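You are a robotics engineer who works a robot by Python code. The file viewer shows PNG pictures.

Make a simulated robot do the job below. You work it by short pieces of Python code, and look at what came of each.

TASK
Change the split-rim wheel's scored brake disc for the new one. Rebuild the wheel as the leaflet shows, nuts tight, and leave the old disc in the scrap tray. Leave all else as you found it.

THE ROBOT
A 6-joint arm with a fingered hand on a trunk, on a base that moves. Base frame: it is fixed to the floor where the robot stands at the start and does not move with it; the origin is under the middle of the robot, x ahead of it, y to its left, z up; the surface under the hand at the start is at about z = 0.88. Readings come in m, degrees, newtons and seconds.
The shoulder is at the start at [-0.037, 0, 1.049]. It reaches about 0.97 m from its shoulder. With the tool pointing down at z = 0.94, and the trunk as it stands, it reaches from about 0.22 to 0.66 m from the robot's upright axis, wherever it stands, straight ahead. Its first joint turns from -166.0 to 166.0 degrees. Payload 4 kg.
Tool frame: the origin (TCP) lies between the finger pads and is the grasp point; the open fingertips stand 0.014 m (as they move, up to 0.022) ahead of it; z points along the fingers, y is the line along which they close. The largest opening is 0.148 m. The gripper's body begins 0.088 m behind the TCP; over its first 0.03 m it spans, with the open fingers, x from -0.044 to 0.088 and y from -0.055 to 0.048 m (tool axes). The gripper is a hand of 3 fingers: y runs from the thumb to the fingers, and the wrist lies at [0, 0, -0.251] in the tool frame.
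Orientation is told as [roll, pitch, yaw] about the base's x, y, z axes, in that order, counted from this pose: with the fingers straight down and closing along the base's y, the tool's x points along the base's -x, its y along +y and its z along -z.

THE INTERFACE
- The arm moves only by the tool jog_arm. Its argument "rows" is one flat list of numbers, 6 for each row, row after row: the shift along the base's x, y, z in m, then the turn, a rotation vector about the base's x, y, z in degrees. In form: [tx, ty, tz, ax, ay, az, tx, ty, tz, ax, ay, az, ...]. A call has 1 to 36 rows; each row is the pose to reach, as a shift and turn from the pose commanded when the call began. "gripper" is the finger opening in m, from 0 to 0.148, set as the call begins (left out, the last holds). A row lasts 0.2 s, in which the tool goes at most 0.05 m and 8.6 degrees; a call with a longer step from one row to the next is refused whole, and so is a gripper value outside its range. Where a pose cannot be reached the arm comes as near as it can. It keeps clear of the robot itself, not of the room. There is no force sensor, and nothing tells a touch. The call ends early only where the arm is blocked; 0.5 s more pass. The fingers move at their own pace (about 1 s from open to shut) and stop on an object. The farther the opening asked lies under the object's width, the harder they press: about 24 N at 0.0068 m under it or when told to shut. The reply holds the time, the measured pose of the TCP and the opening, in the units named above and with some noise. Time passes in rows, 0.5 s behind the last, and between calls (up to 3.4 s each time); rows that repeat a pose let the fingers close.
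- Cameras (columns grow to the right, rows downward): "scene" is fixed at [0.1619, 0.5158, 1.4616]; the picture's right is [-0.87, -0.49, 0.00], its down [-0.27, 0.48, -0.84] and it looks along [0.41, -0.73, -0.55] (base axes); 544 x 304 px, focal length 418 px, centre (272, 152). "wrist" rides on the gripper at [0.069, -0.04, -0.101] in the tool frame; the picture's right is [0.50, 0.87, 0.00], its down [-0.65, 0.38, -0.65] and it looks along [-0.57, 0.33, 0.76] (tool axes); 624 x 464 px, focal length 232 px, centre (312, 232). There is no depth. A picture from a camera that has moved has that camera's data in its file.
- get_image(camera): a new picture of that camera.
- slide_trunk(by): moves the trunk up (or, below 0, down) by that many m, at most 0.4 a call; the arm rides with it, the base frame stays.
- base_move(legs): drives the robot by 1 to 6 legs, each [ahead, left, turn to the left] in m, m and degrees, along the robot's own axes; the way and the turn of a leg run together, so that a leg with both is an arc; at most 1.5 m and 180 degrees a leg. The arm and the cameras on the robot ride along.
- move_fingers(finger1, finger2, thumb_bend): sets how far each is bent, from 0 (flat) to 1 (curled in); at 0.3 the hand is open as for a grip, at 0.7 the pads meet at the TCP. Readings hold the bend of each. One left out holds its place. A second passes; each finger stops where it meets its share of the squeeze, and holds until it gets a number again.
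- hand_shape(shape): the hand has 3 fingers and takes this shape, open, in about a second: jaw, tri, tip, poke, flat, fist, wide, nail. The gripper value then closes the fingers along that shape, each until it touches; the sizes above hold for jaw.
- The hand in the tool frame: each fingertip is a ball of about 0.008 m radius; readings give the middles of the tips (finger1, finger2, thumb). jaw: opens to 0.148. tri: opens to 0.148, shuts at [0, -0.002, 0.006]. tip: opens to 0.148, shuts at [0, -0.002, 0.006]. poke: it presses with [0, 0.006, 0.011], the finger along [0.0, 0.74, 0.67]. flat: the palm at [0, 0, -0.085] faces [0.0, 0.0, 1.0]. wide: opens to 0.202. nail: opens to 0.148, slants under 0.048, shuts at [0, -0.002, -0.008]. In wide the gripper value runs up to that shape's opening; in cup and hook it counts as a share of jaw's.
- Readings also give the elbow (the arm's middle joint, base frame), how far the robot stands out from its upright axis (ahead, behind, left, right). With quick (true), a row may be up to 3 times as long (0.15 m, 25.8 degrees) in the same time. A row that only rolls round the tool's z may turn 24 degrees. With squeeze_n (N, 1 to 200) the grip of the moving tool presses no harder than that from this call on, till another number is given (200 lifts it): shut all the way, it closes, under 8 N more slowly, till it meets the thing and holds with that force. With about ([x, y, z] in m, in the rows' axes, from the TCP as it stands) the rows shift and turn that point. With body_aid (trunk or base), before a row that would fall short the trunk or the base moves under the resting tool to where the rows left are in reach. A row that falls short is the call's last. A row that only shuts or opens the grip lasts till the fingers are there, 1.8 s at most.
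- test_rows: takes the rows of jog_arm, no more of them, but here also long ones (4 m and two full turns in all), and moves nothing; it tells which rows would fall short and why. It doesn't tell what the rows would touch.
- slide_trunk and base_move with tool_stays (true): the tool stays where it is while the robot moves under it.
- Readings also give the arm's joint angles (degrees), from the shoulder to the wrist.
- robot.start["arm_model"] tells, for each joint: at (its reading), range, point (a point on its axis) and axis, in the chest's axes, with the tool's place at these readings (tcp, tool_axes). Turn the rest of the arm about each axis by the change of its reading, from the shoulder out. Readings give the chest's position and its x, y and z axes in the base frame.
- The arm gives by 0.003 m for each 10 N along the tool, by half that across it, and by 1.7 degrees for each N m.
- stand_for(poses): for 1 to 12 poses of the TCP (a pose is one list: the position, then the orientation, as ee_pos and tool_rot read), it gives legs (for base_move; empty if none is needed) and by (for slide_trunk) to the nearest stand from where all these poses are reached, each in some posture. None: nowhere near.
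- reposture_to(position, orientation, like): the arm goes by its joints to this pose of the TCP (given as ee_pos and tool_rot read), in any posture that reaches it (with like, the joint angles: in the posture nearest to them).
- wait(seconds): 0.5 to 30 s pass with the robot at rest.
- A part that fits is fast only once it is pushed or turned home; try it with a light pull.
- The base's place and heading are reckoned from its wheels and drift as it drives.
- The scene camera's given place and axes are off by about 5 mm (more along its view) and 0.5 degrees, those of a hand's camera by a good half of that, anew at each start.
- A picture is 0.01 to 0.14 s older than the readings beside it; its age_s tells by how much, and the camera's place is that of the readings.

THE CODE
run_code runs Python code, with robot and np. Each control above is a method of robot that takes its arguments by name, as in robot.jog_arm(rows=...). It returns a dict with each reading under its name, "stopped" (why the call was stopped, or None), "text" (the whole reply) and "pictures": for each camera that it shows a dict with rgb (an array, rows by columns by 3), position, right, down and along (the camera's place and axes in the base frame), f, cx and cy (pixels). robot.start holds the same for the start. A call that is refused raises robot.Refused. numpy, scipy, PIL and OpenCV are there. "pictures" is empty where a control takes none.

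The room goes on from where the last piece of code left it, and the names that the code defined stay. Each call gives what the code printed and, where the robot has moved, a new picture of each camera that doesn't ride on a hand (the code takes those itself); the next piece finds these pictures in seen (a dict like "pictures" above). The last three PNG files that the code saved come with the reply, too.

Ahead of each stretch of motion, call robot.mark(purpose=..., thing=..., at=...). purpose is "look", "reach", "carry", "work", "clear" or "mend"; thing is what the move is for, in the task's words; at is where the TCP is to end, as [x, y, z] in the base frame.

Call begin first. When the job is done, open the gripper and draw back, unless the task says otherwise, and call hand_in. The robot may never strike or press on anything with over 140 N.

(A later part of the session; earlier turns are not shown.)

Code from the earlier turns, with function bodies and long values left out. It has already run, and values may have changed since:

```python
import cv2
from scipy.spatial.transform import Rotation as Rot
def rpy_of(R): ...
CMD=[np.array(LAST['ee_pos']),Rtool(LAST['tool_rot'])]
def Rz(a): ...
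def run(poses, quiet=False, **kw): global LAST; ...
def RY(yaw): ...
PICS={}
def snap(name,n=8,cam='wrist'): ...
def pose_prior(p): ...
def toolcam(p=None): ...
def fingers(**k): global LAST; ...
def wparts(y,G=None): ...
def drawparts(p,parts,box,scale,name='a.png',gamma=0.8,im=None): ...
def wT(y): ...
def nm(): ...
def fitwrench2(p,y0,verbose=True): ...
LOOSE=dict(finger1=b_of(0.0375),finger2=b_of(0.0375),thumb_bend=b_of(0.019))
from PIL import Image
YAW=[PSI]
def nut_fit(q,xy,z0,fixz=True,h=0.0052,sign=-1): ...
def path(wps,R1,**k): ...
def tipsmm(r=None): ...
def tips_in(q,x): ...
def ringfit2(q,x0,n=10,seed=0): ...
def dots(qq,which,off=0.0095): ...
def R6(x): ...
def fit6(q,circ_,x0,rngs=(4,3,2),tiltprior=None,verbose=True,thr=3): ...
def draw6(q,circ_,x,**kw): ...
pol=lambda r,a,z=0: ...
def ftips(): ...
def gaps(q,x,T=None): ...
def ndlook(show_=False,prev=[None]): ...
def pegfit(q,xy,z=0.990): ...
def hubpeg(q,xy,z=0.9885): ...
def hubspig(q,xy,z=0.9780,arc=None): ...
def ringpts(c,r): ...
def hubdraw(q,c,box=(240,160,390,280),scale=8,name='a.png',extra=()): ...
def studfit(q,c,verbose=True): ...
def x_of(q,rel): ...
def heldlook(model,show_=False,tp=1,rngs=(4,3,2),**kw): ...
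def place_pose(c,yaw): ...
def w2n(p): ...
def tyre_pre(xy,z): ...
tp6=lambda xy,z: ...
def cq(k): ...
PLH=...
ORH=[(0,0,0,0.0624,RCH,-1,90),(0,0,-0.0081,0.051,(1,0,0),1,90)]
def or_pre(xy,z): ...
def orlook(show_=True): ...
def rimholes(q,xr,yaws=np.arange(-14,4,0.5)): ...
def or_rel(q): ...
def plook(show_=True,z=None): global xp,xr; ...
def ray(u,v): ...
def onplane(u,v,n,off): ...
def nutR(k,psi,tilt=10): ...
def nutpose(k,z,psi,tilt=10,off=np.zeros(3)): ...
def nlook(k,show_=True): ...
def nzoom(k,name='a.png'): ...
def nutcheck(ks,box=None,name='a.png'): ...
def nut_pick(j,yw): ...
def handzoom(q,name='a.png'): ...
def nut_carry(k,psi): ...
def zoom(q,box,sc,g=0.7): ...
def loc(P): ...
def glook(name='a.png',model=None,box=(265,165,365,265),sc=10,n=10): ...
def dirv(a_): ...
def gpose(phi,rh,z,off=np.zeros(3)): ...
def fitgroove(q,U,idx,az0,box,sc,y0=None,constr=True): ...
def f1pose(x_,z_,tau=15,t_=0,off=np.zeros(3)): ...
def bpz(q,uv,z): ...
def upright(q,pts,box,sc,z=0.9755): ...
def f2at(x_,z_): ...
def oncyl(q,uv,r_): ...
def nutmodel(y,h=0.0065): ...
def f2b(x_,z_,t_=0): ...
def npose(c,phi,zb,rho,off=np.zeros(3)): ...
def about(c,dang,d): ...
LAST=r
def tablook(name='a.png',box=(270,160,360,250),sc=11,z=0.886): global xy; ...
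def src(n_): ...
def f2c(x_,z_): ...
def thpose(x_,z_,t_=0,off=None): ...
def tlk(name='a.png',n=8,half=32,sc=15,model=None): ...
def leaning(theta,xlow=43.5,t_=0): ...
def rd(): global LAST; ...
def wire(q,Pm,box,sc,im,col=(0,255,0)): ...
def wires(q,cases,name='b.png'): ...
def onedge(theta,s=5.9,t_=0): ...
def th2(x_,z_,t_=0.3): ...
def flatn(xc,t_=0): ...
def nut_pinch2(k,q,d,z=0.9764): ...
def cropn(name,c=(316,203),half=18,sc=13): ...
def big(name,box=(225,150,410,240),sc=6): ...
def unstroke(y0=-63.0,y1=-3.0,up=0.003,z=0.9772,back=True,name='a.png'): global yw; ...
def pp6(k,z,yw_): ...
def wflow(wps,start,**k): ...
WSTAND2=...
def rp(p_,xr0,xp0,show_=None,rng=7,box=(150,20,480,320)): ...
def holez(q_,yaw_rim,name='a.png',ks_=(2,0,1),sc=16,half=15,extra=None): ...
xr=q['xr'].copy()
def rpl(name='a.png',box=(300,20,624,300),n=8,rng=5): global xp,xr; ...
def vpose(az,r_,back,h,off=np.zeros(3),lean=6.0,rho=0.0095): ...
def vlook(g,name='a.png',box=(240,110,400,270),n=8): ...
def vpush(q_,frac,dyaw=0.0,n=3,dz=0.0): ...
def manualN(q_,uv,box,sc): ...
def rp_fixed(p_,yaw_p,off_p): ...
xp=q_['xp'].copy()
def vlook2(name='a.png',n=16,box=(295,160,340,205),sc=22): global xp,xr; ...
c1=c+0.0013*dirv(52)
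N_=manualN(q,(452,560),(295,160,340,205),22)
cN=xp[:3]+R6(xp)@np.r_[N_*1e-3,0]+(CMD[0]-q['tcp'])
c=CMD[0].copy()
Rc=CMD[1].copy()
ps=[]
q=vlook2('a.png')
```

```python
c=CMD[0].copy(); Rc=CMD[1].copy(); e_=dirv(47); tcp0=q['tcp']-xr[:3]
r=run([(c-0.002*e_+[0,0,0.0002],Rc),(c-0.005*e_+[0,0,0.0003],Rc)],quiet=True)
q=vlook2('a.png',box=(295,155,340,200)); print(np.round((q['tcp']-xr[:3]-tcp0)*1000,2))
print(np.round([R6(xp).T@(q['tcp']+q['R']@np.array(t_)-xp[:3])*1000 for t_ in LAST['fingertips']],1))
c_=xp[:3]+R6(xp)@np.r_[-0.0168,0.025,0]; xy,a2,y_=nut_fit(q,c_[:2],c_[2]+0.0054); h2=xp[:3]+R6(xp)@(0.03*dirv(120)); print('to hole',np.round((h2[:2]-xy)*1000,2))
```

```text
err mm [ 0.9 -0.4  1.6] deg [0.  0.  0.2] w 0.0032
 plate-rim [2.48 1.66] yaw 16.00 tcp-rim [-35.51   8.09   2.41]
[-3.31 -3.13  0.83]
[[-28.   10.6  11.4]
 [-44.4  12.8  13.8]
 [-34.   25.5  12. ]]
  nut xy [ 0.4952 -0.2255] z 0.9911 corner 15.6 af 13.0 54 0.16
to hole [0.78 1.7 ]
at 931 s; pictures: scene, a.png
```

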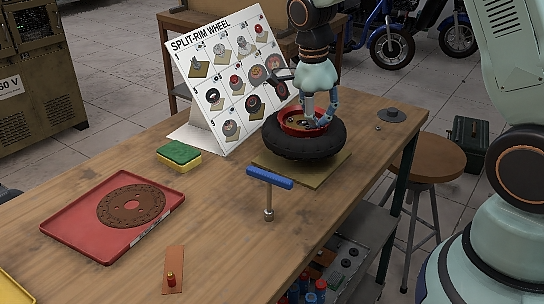

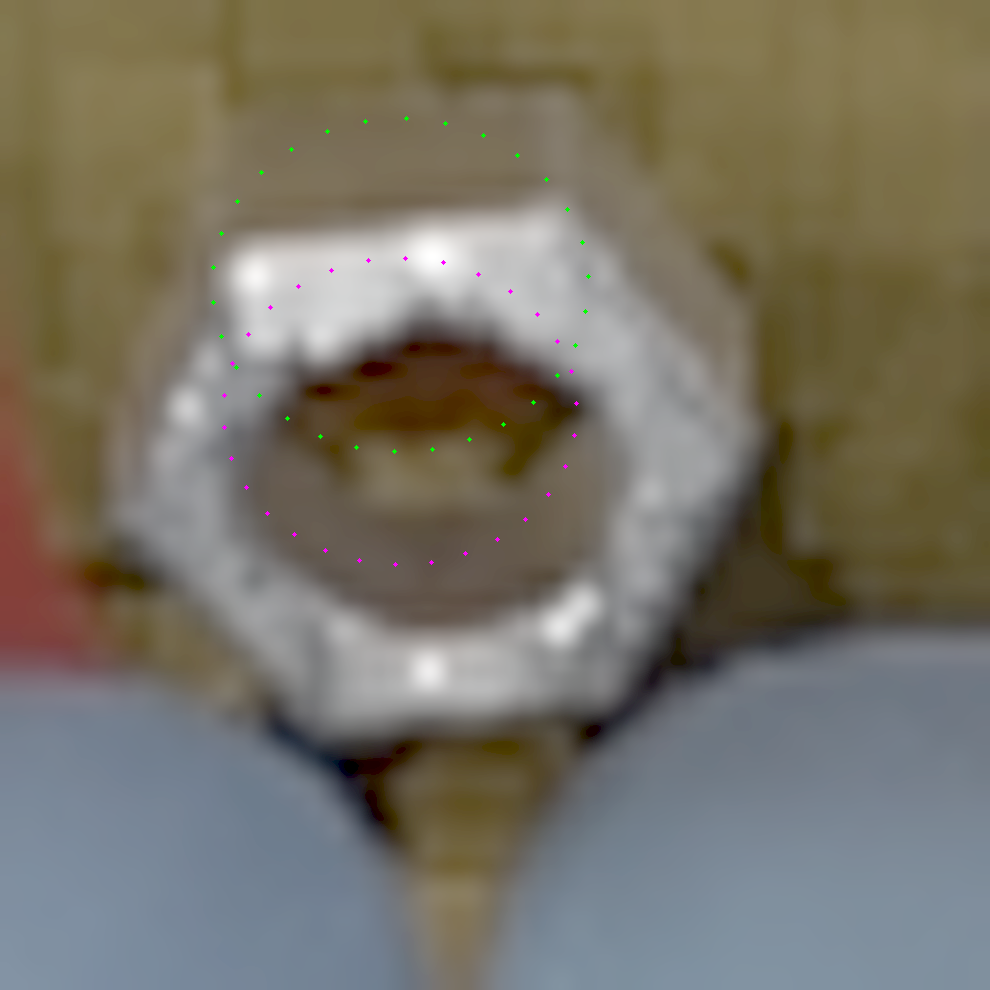

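```python
import inspect
import linecache
q=vlook2('a.png')
Image.fromarray(q['rgb']).resize((1248,928),Image.LANCZOS).save('b.png')
print(CMD[0],YAW[0],LAST['fingertips'],LAST['bend'])
print(xr,xp)
```

```text
plate-rim [2.49 1.66] yaw 16.00 tcp-rim [-35.52   8.09   2.42]
[ 0.47849163 -0.23777661  1.00296363] -172.8 [[0.0082, 0.0046, 0.006], [-0.0085, 0.005, 0.005], [0.0, -0.0092, 0.0054]] [0.69, 0.7, 0.69]
[ 0.5150786  -0.24627366  1.00118347 -0.23957178  0.15660115  0.00122224] [ 0.51756519 -0.24461858  0.98568347 -0.23957178  0.15660115 15.9964692 ]
at 931 s; pictures: a.png, b.png
```

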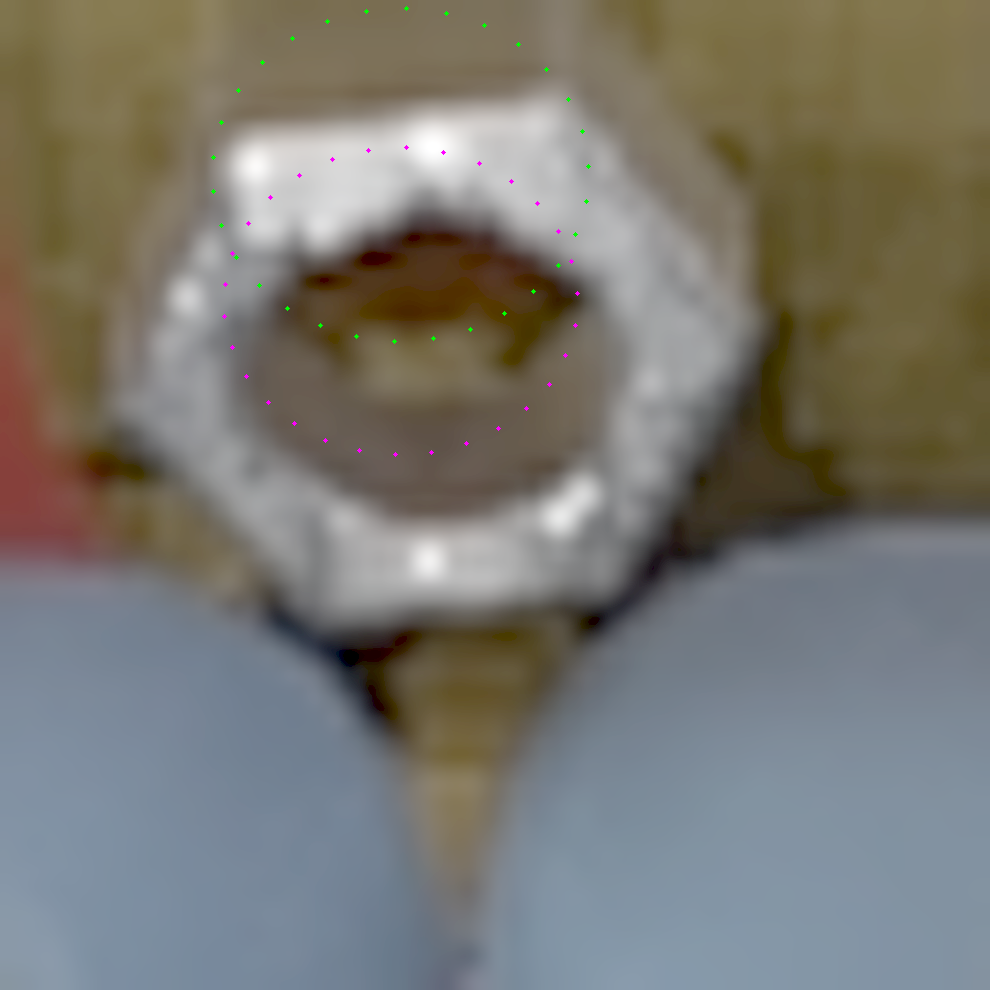

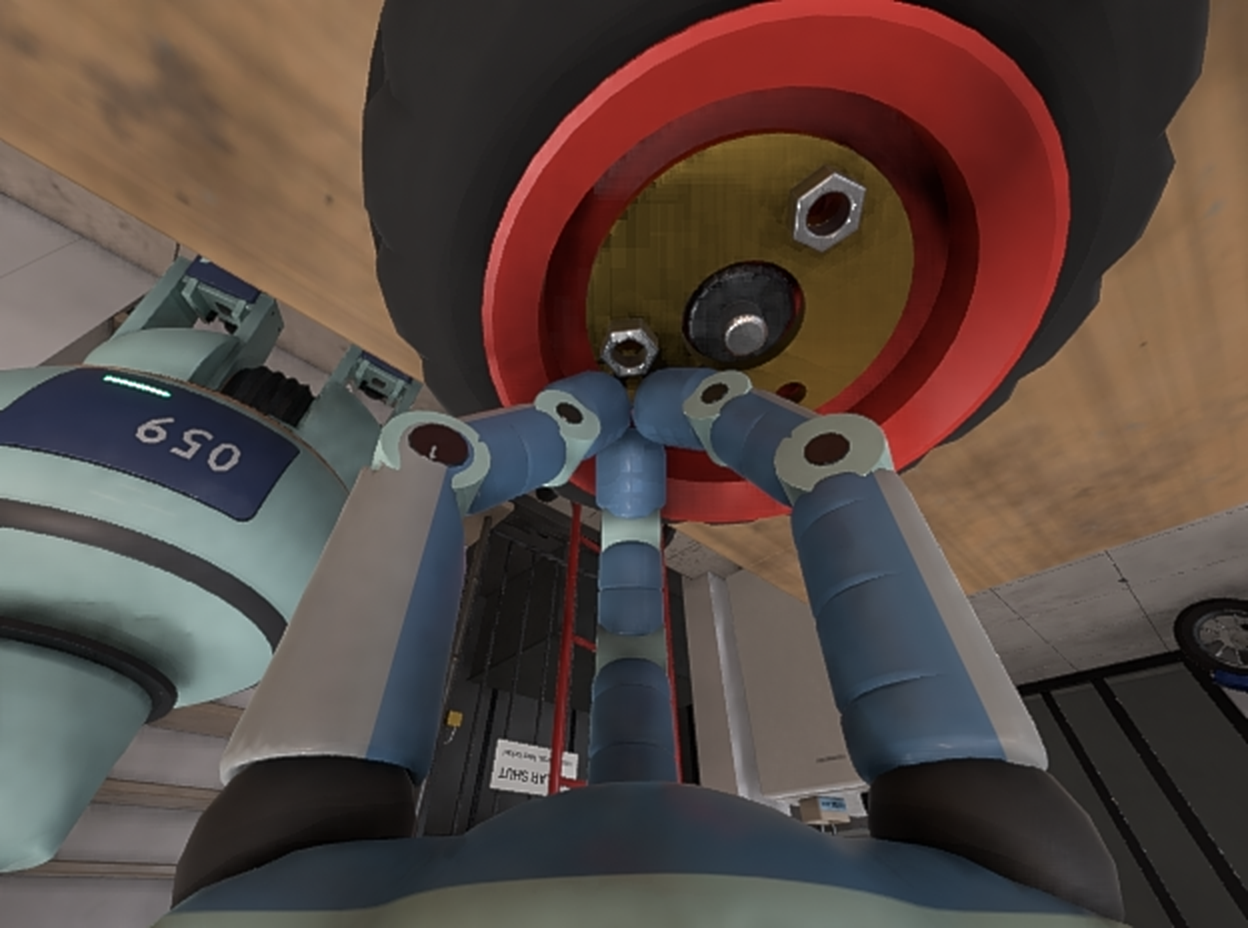

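```python
print(ORH); print(PLH)
c_=xp[:3]+R6(xp)@np.r_[-0.0168,0.025,0]; xy,a2,y_=nut_fit(q,c_[:2],c_[2]+0.0054); h2=xp[:3]+R6(xp)@(0.03*dirv(120)); print('to hole',np.round((h2[:2]-xy)*1000,2))
e_=dirv(a2+30); n_=dirv(a2+120); N0=np.r_[xy,c_[2]]
def tipsN(q_,N0=N0):
    T_=np.array([q_['tcp']+q_['R']@np.array(t_)-N0 for t_ in LAST['fingertips']])*1000
    return np.c_[T_@e_,T_@n_,T_[:,2]]
print(np.round(tipsN(q),1)); print('cmd-true',np.round((CMD[0]-q['tcp'])*1000,2))
```

```text
[(0, 0, 0, 0.0624, (1, -0.5, -0.5), -1, 90), (0, 0, -0.0081, 0.051, (1, 0, 0), 1, 90)]
[(0, 0, 0, 0.04, (0, 1, -0.5), -1, 90), (0, 0, 0, 0.0156, (0, 1, -0.7), 1, 30), (np.float64(0.03), np.float64(0.0), 0, 0.0046, (0, 1, -0.5), 1, 14), (np.float64(-0.014999999999999993), np.float64(0.02598076211353316), 0, 0.0046, (0, 1, -0.5), 1, 14), (np.float64(-0.015000000000000013), np.float64(-0.02598076211353315), 0, 0.0046, (0, 1, -0.5), 1, 14)]
  nut xy [ 0.4952 -0.2255] z 0.9911 corner 16.8 af 13.0 55 0.16
to hole [0.77 1.72]
[[-17.2  -5.9  11.5]
 [-30.2   4.3  14. ]
 [-14.7   9.9  12.1]]
cmd-true [-1.07  0.4  -0.64]
at 931 s; pictures: none, as the robot has not moved
```

```python
robot.mark(purpose='mend',thing='nut lying beside its hole on the gold plate',at=[float(x) for x in CMD[0]+[0.007,-0.008,-0.002]])
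bias=CMD[0]-q['tcp']; tT=np.array([0,-0.0092,0.0056]); Rc=CMD[1].copy()
R1=Rot.from_rotvec(np.radians(5)*np.cross([0,0,1],n_)).as_matrix()@Rc
def thp(a,l,h,R_,bias=bias): return N0+1e-3*(a*e_+l*n_+np.array([0,0,h]))-R_@tT+bias,R_
Rm=Rot.from_rotvec(np.radians(2.5)*np.cross([0,0,1],n_)).as_matrix()@Rc
for R_ in (Rc,R1):
    p0,_=thp(-15.5,-0.8,10.5,R_,0*bias); print(np.round([[ (p0+R_@np.array(t_)-N0)@v*1000 for v in (e_,n_,np.array([0,0,1]))] for t_ in LAST['fingertips']],1))
r=run([thp(-16.0,6.5,12.0,Rm),thp(-16.5,2.0,11.3,R1),thp(-15.8,-0.8,10.6,R1)],quiet=True)
q=vlook2('a.png',box=(270,150,335,215),sc=15); print(np.round(tipsN(q),1)); print('cmd-true',np.round((CMD[0]-q['tcp'])*1000,2))
```

```text
[[-18.  -16.7  10.1]
 [-31.   -6.3  12.6]
 [-15.5  -0.8  10.7]]
[[-18.  -16.6  11.5]
 [-31.   -6.1  13.1]
 [-15.5  -0.8  10.7]]
   err mm [0.6 0.1 0.6] deg [ 0.1  0.  -0.1] w 0.0032
 plate-rim [2.51 1.68] yaw 16.06 tcp-rim [-28.77  -0.11   1.46]
[[-19.  -16.2  11. ]
 [-32.   -5.7  12.6]
 [-16.5  -0.4  10.2]]
cmd-true [-0.3   0.63 -0.08]
at 932 s; pictures: scene, a.png
```

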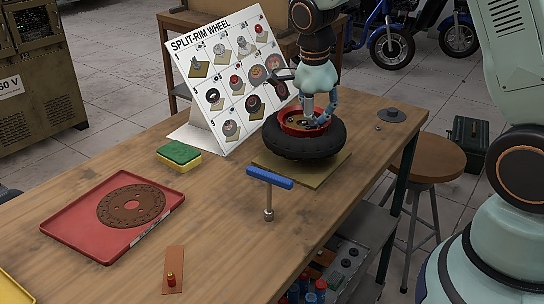

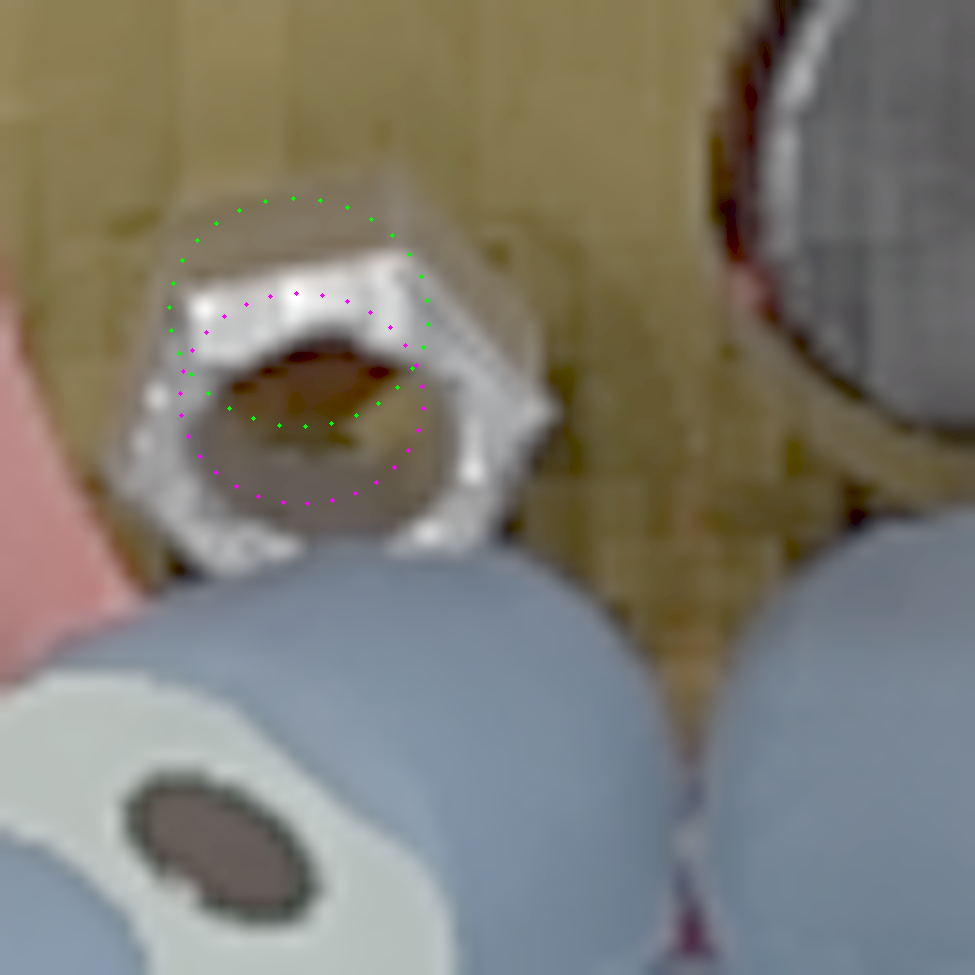

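```python
c=CMD[0].copy(); Rc=CMD[1].copy()
r=run([(c+0.0036*dirv(54),Rc)],quiet=True)
q=vlook2('a.png',box=(270,150,335,215),sc=15); print(np.round(tipsN(q),1)); print('cmd-true',np.round((CMD[0]-q['tcp'])*1000,2))
```

```text
err mm [ 0.3 -0.2  1.6] deg [ 0.1  0.  -0.1] w 0.0032
 plate-rim [2.8  2.05] yaw 15.29 tcp-rim [-27.35   2.72   1.35]
[[-15.2 -15.4  12. ]
 [-28.1  -4.9  13.6]
 [-12.6   0.4  11.3]]
cmd-true [-0.21  0.19 -1.1 ]
at 933 s; pictures: scene, a.png
```

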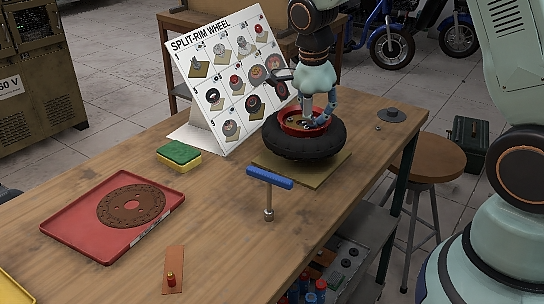

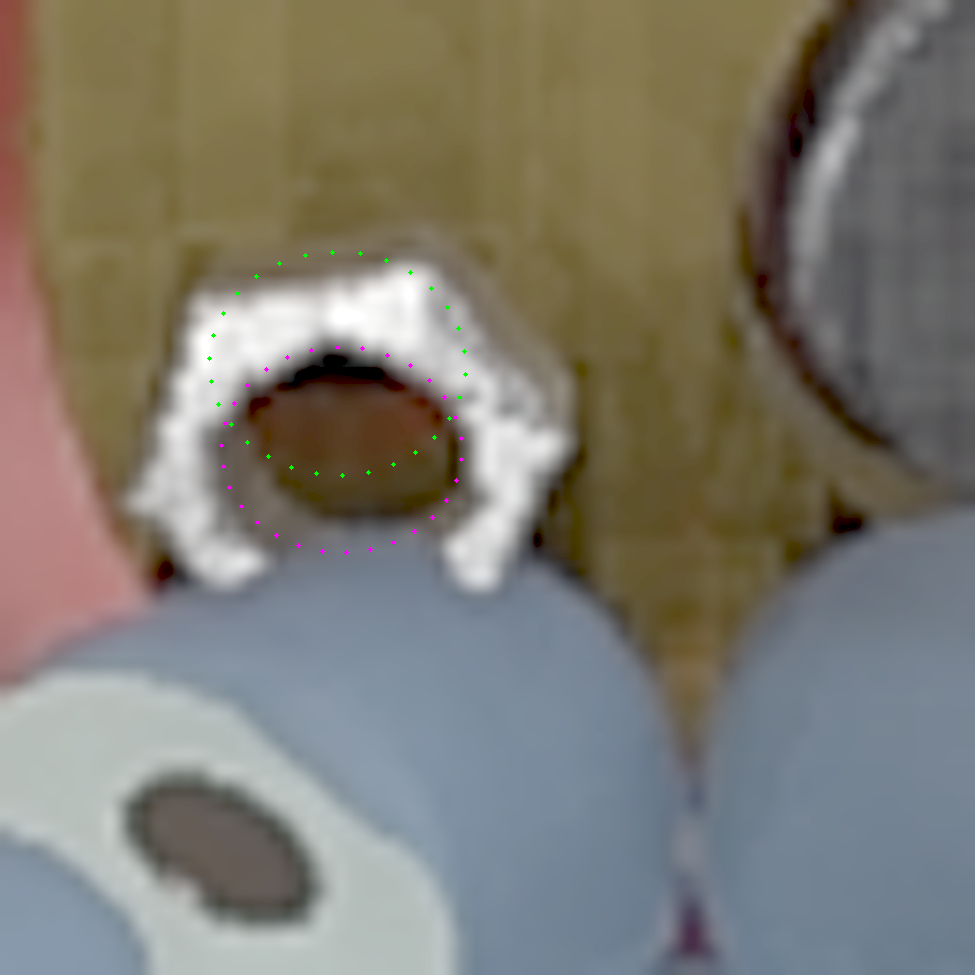

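```python
import re
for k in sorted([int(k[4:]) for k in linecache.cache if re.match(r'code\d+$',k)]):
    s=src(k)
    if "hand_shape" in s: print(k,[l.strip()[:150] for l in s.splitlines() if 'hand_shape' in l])
c=CMD[0].copy(); Rc=CMD[1].copy()
r=run([(c-0.0012*dirv(50)-[0,0,0.0003],Rc),(c-0.0024*dirv(50)-[0,0,0.0003],Rc),(c-0.0036*dirv(50),Rc)],quiet=True)
q=vlook2('a.png',box=(270,150,335,215),sc=15); print(np.round(tipsN(q),1)); print('cmd-true',np.round((CMD[0]-q['tcp'])*1000,2))
```

```text
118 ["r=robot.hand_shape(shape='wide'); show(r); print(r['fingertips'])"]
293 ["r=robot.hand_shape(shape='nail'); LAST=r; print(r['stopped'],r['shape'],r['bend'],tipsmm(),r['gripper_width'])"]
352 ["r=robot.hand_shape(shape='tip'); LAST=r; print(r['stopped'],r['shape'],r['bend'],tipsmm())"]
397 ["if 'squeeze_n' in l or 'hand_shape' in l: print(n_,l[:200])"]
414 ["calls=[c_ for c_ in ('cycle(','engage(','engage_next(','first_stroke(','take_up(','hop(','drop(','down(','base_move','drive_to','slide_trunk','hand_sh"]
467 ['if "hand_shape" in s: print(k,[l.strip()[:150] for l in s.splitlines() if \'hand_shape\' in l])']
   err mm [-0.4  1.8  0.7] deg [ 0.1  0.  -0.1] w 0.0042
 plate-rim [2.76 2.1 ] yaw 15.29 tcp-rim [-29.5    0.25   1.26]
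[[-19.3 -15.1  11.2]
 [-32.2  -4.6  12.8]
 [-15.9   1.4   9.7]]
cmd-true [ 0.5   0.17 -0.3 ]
at 934 s; pictures: scene, a.png
```

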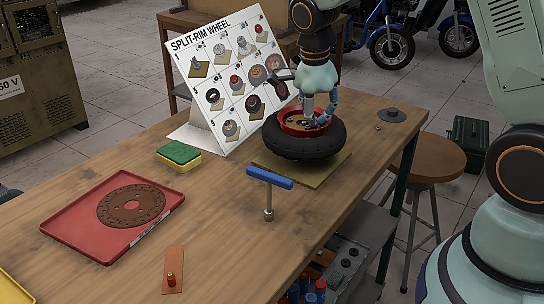

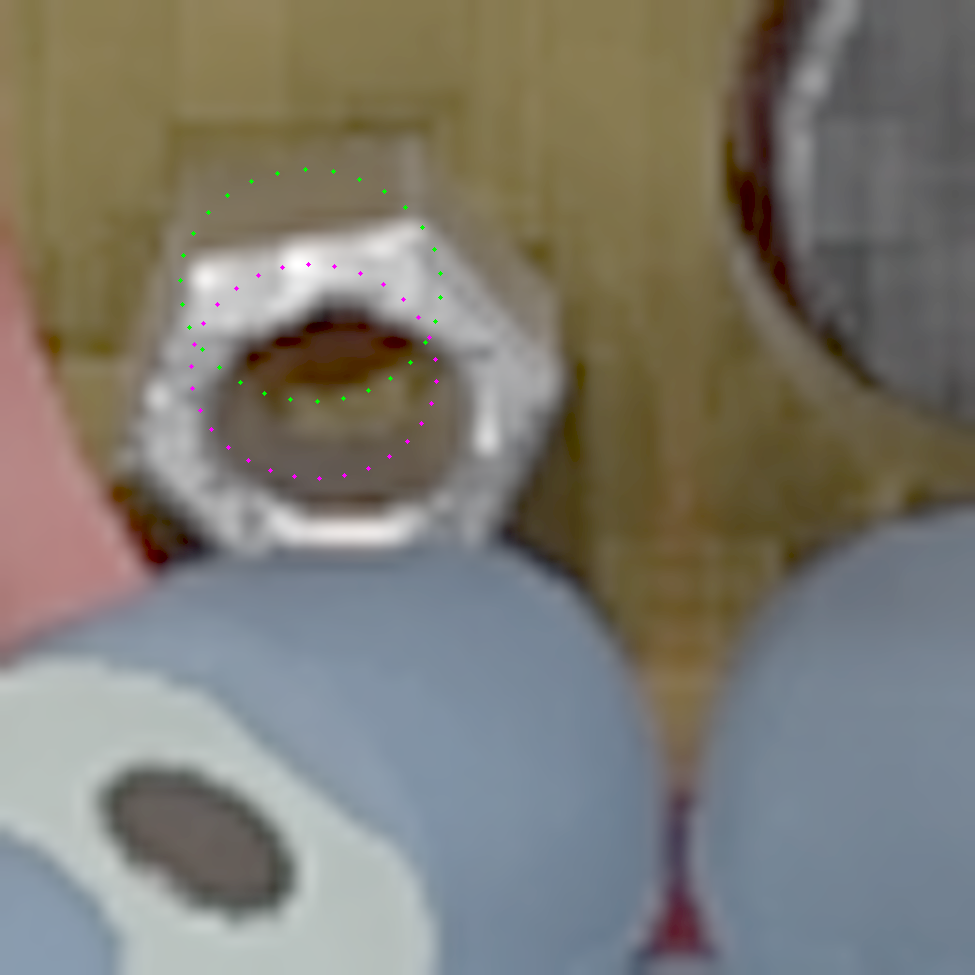

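```python
for n_,p_ in PICS.items():
    r_=p_.get('read')
    if r_ and r_.get('shape')=='nail': print(n_,r_['time_s'],r_['gripper_width'],r_['bend'],np.round(np.array(r_['fingertips'])*1000,1).tolist(),r_['ee_pos'],r_['tool_rot'])
```

```text
w329 667.4 0.0276 [0.69, 0.69, 0.55] [[17.4, 10.3, -7.6], [-17.0, 10.4, -8.0], [-0.4, -23.7, -7.9]] [0.4094, -0.4347, 0.926] [0.1, 0.0, -41.2]
w330 668.6 0.0242 [0.69, 0.69, 0.57] [[17.4, 10.3, -7.6], [-17.0, 10.4, -8.0], [0.2, -19.4, -8.5]] [0.4097, -0.4323, 0.8874] [0.1, 0.0, -41.2]
w331 669.6 0.0245 [0.69, 0.69, 0.57] [[17.1, 10.1, -8.4], [-17.3, 10.3, -9.4], [0.3, -19.0, -8.6]] [0.4094, -0.4339, 0.8786] [0.1, -0.1, -41.2]
w332 671.3 0.0115 [0.73, 0.73, 0.6] [[10.7, 5.9, -9.3], [-11.0, 7.0, -8.5], [0.7, -12.4, -9.0]] [0.4088, -0.4325, 0.9] [0.1, -0.1, -41.2]
sc_nail 671.3 0.0115 [0.73, 0.73, 0.6] [[10.7, 5.9, -9.3], [-11.0, 7.0, -8.5], [0.7, -12.4, -9.0]] [0.4088, -0.4325, 0.9] [0.1, -0.1, -41.2]
w333 674.3 0.0112 [0.73, 0.73, 0.6] [[10.7, 5.9, -9.3], [-10.6, 5.7, -9.3], [0.7, -12.4, -9.0]] [0.5444, -0.2484, 0.9823] [4.8, -8.2, -35.3]
w334 675.1 0.0112 [0.73, 0.73, 0.6] [[10.7, 5.9, -9.3], [-10.6, 5.7, -9.3], [0.7, -12.4, -9.0]] [0.5457, -0.251, 0.9783] [4.8, -8.3, -35.2]
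w335 676.0 0.0112 [0.73, 0.73, 0.6] [[10.7, 5.9, -9.3], [-10.6, 5.7, -9.3], [0.7, -12.4, -9.0]] [0.5435, -0.2501, 0.9735] [4.8, -8.3, -35.2]
w336 676.0 0.0112 [0.73, 0.73, 0.6] [[10.7, 5.9, -9.3], [-10.6, 5.7, -9.3], [0.7, -12.4, -9.0]] [0.5435, -0.2501, 0.9735] [4.8, -8.3, -35.2]
w337 676.6 0.0102 [0.73, 0.73, 0.61] [[11.4, 5.0, -8.7], [-9.9, 4.8, -9.4], [0.7, -12.4, -9.0]] [0.544, -0.25, 0.9736] [4.8, -8.3, -35.3]
w338 676.6 0.0102 [0.73, 0.73, 0.61] [[11.4, 5.0, -8.7], [-9.9, 4.8, -9.4], [0.7, -12.4, -9.0]] [0.544, -0.25, 0.9736] [4.8, -8.3, -35.3]
w339 677.7 0.0224 [0.69, 0.7, 0.57] [[16.7, 8.9, -8.2], [-17.2, 8.8, -8.9], [-0.5, -19.5, -7.7]] [0.5465, -0.2493, 0.9979] [2.7, -4.7, -35.1]
w340 680.1 0.0235 [0.69, 0.69, 0.57] [[16.7, 8.9, -8.2], [-16.9, 9.6, -7.9], [-0.5, -19.5, -7.7]] [0.461, -0.4702, 0.9032] [0.0, 0.1, -50.8]
w341 681.4 0.024 [0.7, 0.69, 0.57] [[16.6, 9.7, -9.1], [-16.9, 9.6, -7.9], [-0.5, -19.5, -7.7]] [0.4587, -0.4717, 0.8791] [0.0, -0.1, -50.2]
w342 683.1 0.0103 [0.73, 0.73, 0.61] [[10.4, 6.0, -9.0], [-10.4, 6.3, -9.4], [0.0, -13.5, -9.1]] [0.4553, -0.4712, 0.8998] [0.0, 0.0, -50.2]
w343 686.2 0.0 [0.74, 0.74, 0.64] [[6.1, 3.7, -6.8], [-7.1, 3.0, -7.0], [-0.1, -7.8, -8.3]] [0.4958, -0.2728, 0.9809] [-9.8, 0.1, -34.8]
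w344 687.5 0.0293 [0.67, 0.67, 0.55] [[20.2, 11.4, -8.1], [-20.6, 12.0, -8.1], [0.3, -22.8, -7.9]] [0.4958, -0.2766, 1.0119] [0.0, -0.1, -34.9]
nut_groove1 687.5 0.0293 [0.67, 0.67, 0.55] [[20.2, 11.4, -8.1], [-20.6, 12.0, -8.1], [0.3, -22.8, -7.9]] [0.4958, -0.2766, 1.0119] [0.0, -0.1, -34.9]
sc_groove 687.5 0.0293 [0.67, 0.67, 0.55] [[20.2, 11.4, -8.1], [-20.6, 12.0, -8.1], [0.3, -22.8, -7.9]] [0.4958, -0.2766, 1.0119] [0.0, -0.1, -34.9]
w368 722.6 0.0563 [0.61, 0.57, 0.47] [[26.7, 15.7, -7.5], [-29.9, 17.9, -1.1], [-0.7, -33.2, -3.4]] [0.5024, -0.2475, 0.9938] [0.0, -0.2, 146.7]
w369 723.3 0.0507 [0.59, 0.59, 0.49] [[28.6, 17.2, -6.4], [-30.1, 17.0, -5.8], [-0.4, -34.0, -6.0]] [0.5027, -0.2455, 0.9857] [0.0, -0.2, 146.7]
at 934 s; pictures: none, as the robot has not moved
```

```python
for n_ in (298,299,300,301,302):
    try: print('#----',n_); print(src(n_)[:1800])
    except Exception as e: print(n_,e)
ims=[cv2.resize(PICS[k]['rgb'][120:330,190:450],None,fx=3,fy=3,interpolation=cv2.INTER_CUBIC) for k in ('w331','w332','w335','w338')]
Image.fromarray(np.vstack([np.hstack(ims[:2]),np.hstack(ims[2:])])).save('a.png')
```

```text
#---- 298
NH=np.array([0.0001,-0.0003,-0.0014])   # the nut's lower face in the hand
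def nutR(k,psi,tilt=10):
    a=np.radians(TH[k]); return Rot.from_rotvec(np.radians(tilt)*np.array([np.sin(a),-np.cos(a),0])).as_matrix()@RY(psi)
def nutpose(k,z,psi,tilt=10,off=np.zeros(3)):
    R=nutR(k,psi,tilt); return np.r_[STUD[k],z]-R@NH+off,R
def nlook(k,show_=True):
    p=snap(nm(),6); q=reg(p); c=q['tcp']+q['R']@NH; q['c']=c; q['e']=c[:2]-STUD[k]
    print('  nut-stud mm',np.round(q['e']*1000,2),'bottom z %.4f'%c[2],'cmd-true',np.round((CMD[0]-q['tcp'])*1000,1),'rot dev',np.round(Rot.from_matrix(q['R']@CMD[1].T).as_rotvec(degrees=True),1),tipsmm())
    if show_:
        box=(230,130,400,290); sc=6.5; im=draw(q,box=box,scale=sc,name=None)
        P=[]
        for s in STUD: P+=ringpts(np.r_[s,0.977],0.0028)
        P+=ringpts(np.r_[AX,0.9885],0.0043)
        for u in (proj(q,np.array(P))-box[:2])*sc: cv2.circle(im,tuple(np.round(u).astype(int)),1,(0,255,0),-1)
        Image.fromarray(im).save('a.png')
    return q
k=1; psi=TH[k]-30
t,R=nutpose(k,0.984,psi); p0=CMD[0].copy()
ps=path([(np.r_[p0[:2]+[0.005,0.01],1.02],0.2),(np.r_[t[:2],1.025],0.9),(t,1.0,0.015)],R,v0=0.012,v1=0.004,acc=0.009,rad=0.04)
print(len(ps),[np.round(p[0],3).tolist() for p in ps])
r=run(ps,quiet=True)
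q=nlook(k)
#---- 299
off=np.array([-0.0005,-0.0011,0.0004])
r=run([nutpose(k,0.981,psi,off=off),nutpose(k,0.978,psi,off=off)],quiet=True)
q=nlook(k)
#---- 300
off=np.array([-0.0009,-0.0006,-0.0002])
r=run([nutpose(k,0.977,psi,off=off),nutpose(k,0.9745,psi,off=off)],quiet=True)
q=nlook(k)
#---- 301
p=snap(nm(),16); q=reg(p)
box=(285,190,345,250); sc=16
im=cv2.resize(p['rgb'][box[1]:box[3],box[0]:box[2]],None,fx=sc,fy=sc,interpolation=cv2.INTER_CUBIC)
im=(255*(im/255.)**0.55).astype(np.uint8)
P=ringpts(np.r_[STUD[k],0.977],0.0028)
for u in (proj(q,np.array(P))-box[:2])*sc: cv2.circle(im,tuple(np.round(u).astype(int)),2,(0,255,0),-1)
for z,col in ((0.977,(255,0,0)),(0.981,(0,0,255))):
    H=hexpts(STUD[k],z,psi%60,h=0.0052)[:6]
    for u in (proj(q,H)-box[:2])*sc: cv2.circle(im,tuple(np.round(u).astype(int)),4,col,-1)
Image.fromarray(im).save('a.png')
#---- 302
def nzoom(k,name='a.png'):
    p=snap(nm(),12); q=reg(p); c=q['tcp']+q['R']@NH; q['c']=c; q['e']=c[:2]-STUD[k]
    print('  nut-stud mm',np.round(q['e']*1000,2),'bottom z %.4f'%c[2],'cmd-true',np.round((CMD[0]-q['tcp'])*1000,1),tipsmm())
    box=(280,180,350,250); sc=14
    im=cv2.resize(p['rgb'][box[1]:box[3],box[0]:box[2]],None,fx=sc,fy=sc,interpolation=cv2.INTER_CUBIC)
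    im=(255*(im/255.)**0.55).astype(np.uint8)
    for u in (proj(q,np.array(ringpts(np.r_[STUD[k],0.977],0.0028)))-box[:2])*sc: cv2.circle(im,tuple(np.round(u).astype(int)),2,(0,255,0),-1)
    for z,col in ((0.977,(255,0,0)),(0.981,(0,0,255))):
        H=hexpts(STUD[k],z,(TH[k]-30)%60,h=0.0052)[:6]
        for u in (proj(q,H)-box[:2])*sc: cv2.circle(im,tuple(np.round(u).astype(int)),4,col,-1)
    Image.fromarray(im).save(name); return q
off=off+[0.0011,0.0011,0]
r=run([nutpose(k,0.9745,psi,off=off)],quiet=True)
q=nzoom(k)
at 934 s; pictures: a.png
```

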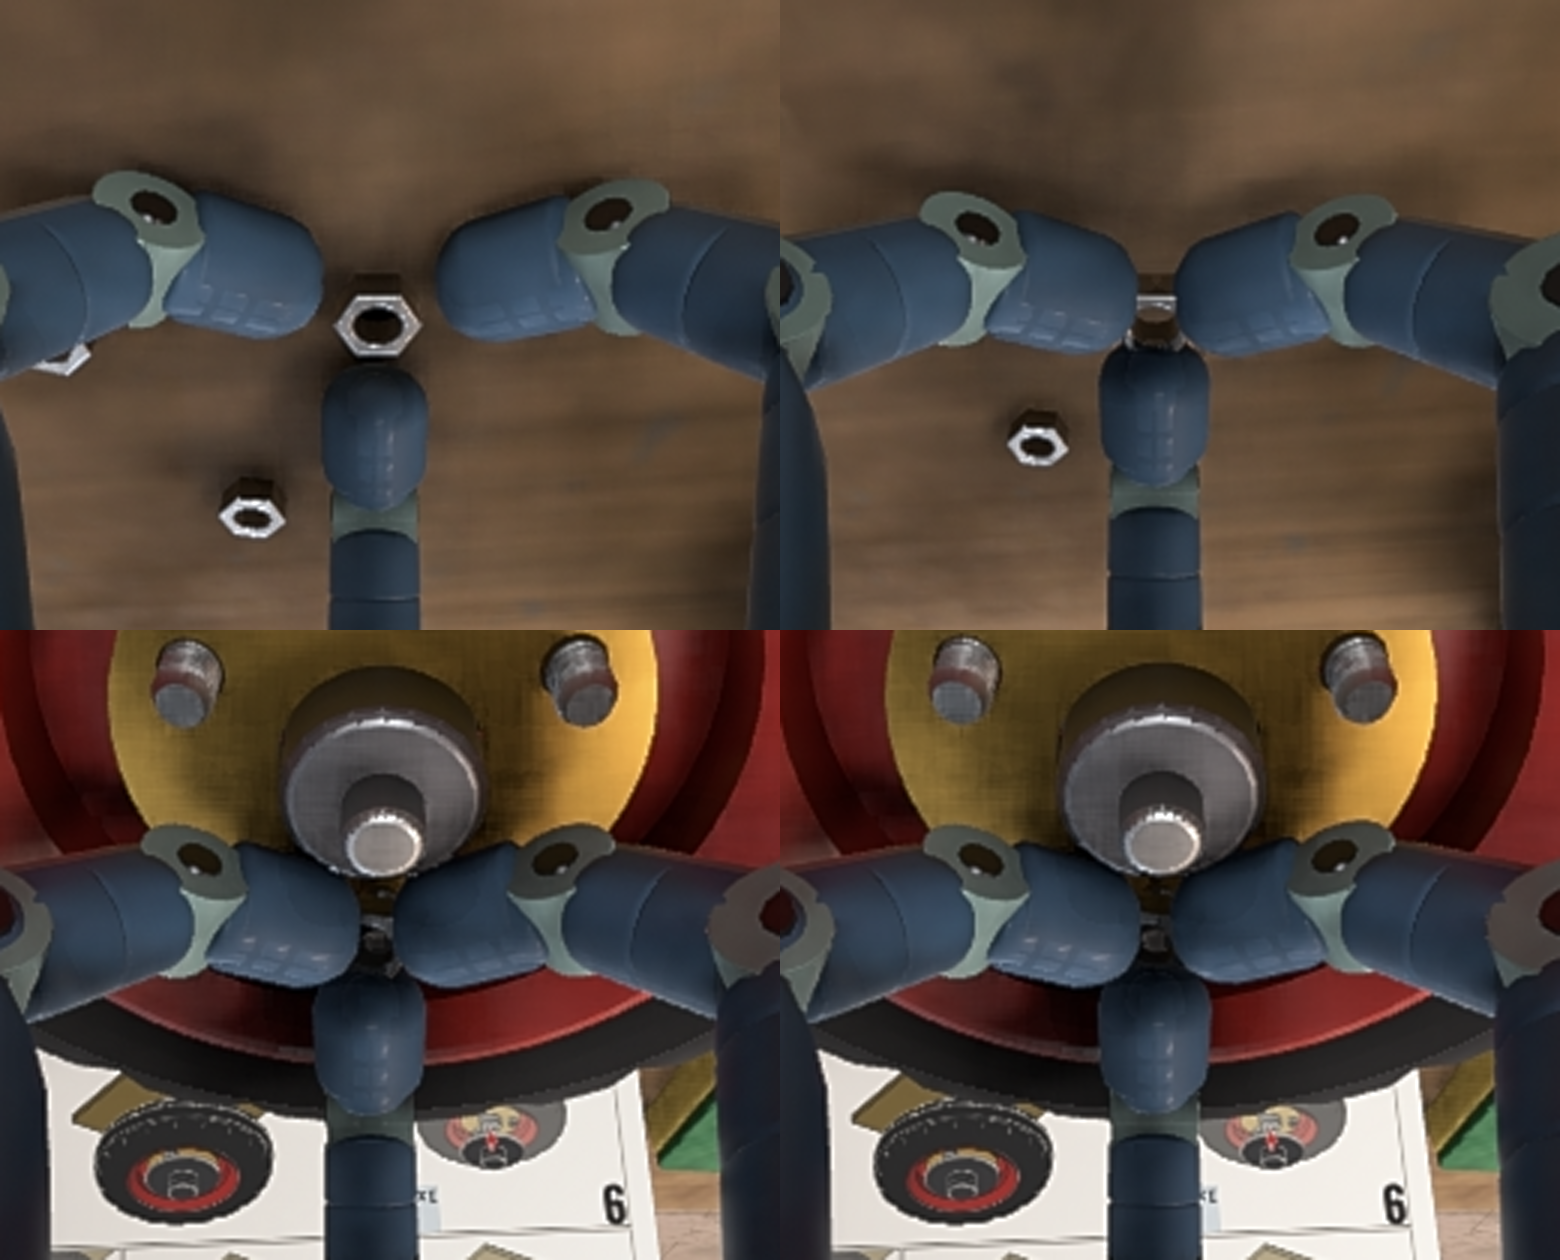

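```python
c=CMD[0].copy(); Rc=CMD[1].copy()
r=run([(c+[0,0,0.0016]-0.0012*n_ if False else c+np.array([0,0,0.0016])-0.0015*dirv(136.8)+0.0005*dirv(46.8),Rc)],quiet=True)
n_=dirv(136.8)
q=vlook2('a.png',box=(270,150,335,215),sc=15); print(np.round(tipsN(q),1)); print('cmd-true',np.round((CMD[0]-q['tcp'])*1000,2))
```

```text
err mm [ 0.7 -0.8 -0.3] deg [ 0.1  0.  -0.1] w 0.0036
 plate-rim [2.85 2.03] yaw 15.32 tcp-rim [-27.32  -1.14   2.49]
[[-19.4 -18.7  11.9]
 [-32.3  -8.2  13.5]
 [-17.6  -3.3  10.7]]
cmd-true [-0.59  2.07  0.6 ]
at 934 s; pictures: scene, a.png
```

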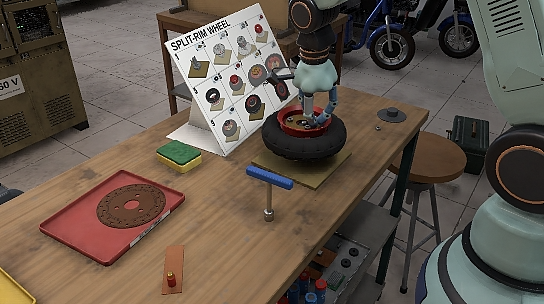

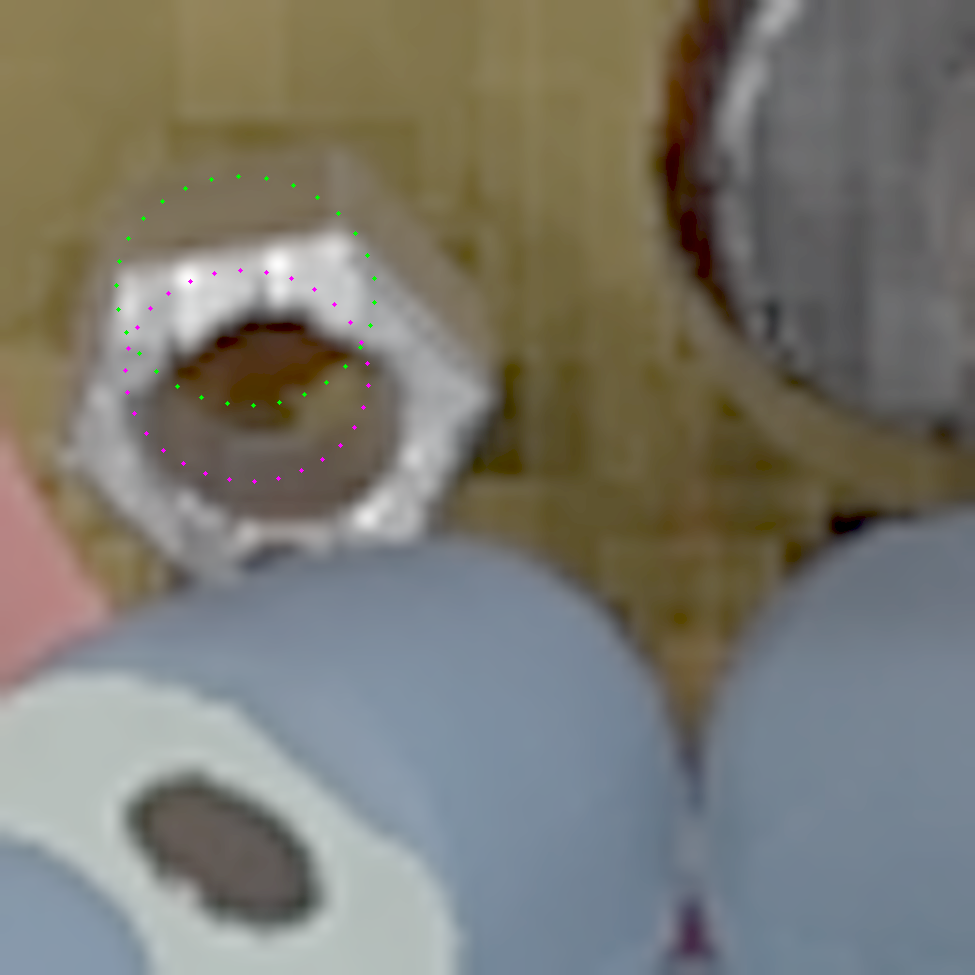

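```python
c=CMD[0].copy(); Rc=CMD[1].copy()
r=run([(c+0.0040*dirv(54)-[0,0,0.0004],Rc)],quiet=True)
q=vlook2('a.png',box=(270,150,335,215),sc=15); print(np.round(tipsN(q),1)); print('cmd-true',np.round((CMD[0]-q['tcp'])*1000,2))
```

```text
err mm [ 0.6 -0.6  0.4] deg [ 0.1  0.  -0.1] w 0.0034
 plate-rim [3.48 2.55] yaw 14.41 tcp-rim [-25.04   2.13   2.58]
[[-15.1 -17.6  12.3]
 [-28.   -7.1  14. ]
 [-13.3  -2.2  11.1]]
cmd-true [-0.42  1.44 -0.22]
at 935 s; pictures: scene, a.png
```

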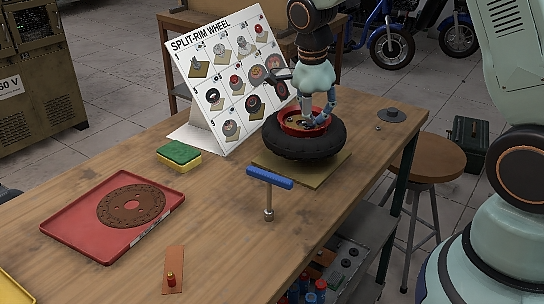

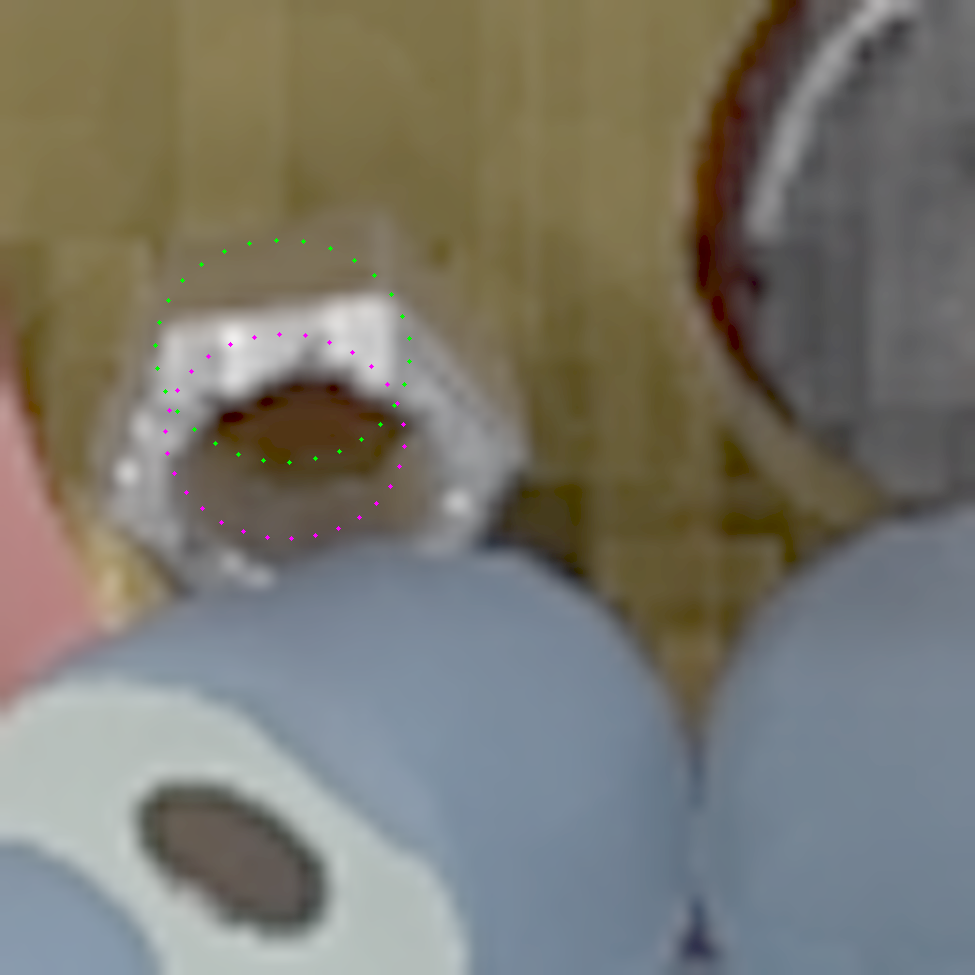

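```python
XR0=xr.copy(); XP0=xp.copy()
WS=WSTAND2['tip'][:2].copy()
robot.mark(purpose='reach',thing='wrench',at=[float(WS[0]),float(WS[1]),0.990])
c=CMD[0].copy(); Rc=CMD[1].copy()
r=run([(c-0.002*dirv(47)+[0,0,0.0015],Rc),(c-0.004*dirv(47)+[0,0,0.008],Rc),(c-0.004*dirv(47)+[0,0,0.022],Rc)],quiet=True)
c=CMD[0].copy()
ps=path([(c+[0,0.02,0.025],0.3),(np.r_[WS[0],WS[1]-0.02,1.055],1.0),(np.r_[WS,1.03],1.0,0.02)],RY(-180.4),vmax=0.045,v0=0.014,v1=0.008,acc=0.014,rad=0.03)
print(len(ps)); r=run(ps,quiet=True,gripper=0.036); YAW[0]=-180.4
r=fingers(**LOOSE)
p=snap(nm(),8); t,R=pose_prior(p)
WCUR=fitwrench2(p,np.array([0,0,45,0,0,0.])); tip,Rm=wT(WCUR)
print('tip',t+R@tip,'lean',np.degrees((R@Rm)[:2,2]),'psi',rpy_of(R@Rm),'cmd-prior',CMD[0]-t,tipsmm())
drawparts(toolcam(p),wparts(WCUR),(180,30,460,290),4);
```

```text
err mm [ 2.  -1.7 -0.5] deg [ 0.1  0.  -0.1] w 0.0031
8
   err mm [ 0.2 -0.5 -1.2] deg [-0.2  0.   0.4] w 0.034
  fingers None [0.54, 0.54, 0.65] [[32.1, 17.5, 5.9], [-32.0, 18.6, 6.1], [0.3, -19.0, 5.7]] [0.4755, -0.025, 1.0292]
  wrench [ 0.22 -0.39 46.64  0.46 -0.19  0.13] tip [ -0.1  -1.2 151.6] 203 54 48 res 0.13
tip [ 0.47507164 -0.02507707  0.87727073] lean [-0.11842424  0.29354677] psi [ -0.2932276   -0.11921714 179.84547558] cmd-prior [0.00029034 0.00164734 0.00108901] [[32.1, 17.5, 5.9], [-32.0, 18.6, 6.1], [0.3, -19.0, 5.7]]
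at 939 s; pictures: scene, a.png
```

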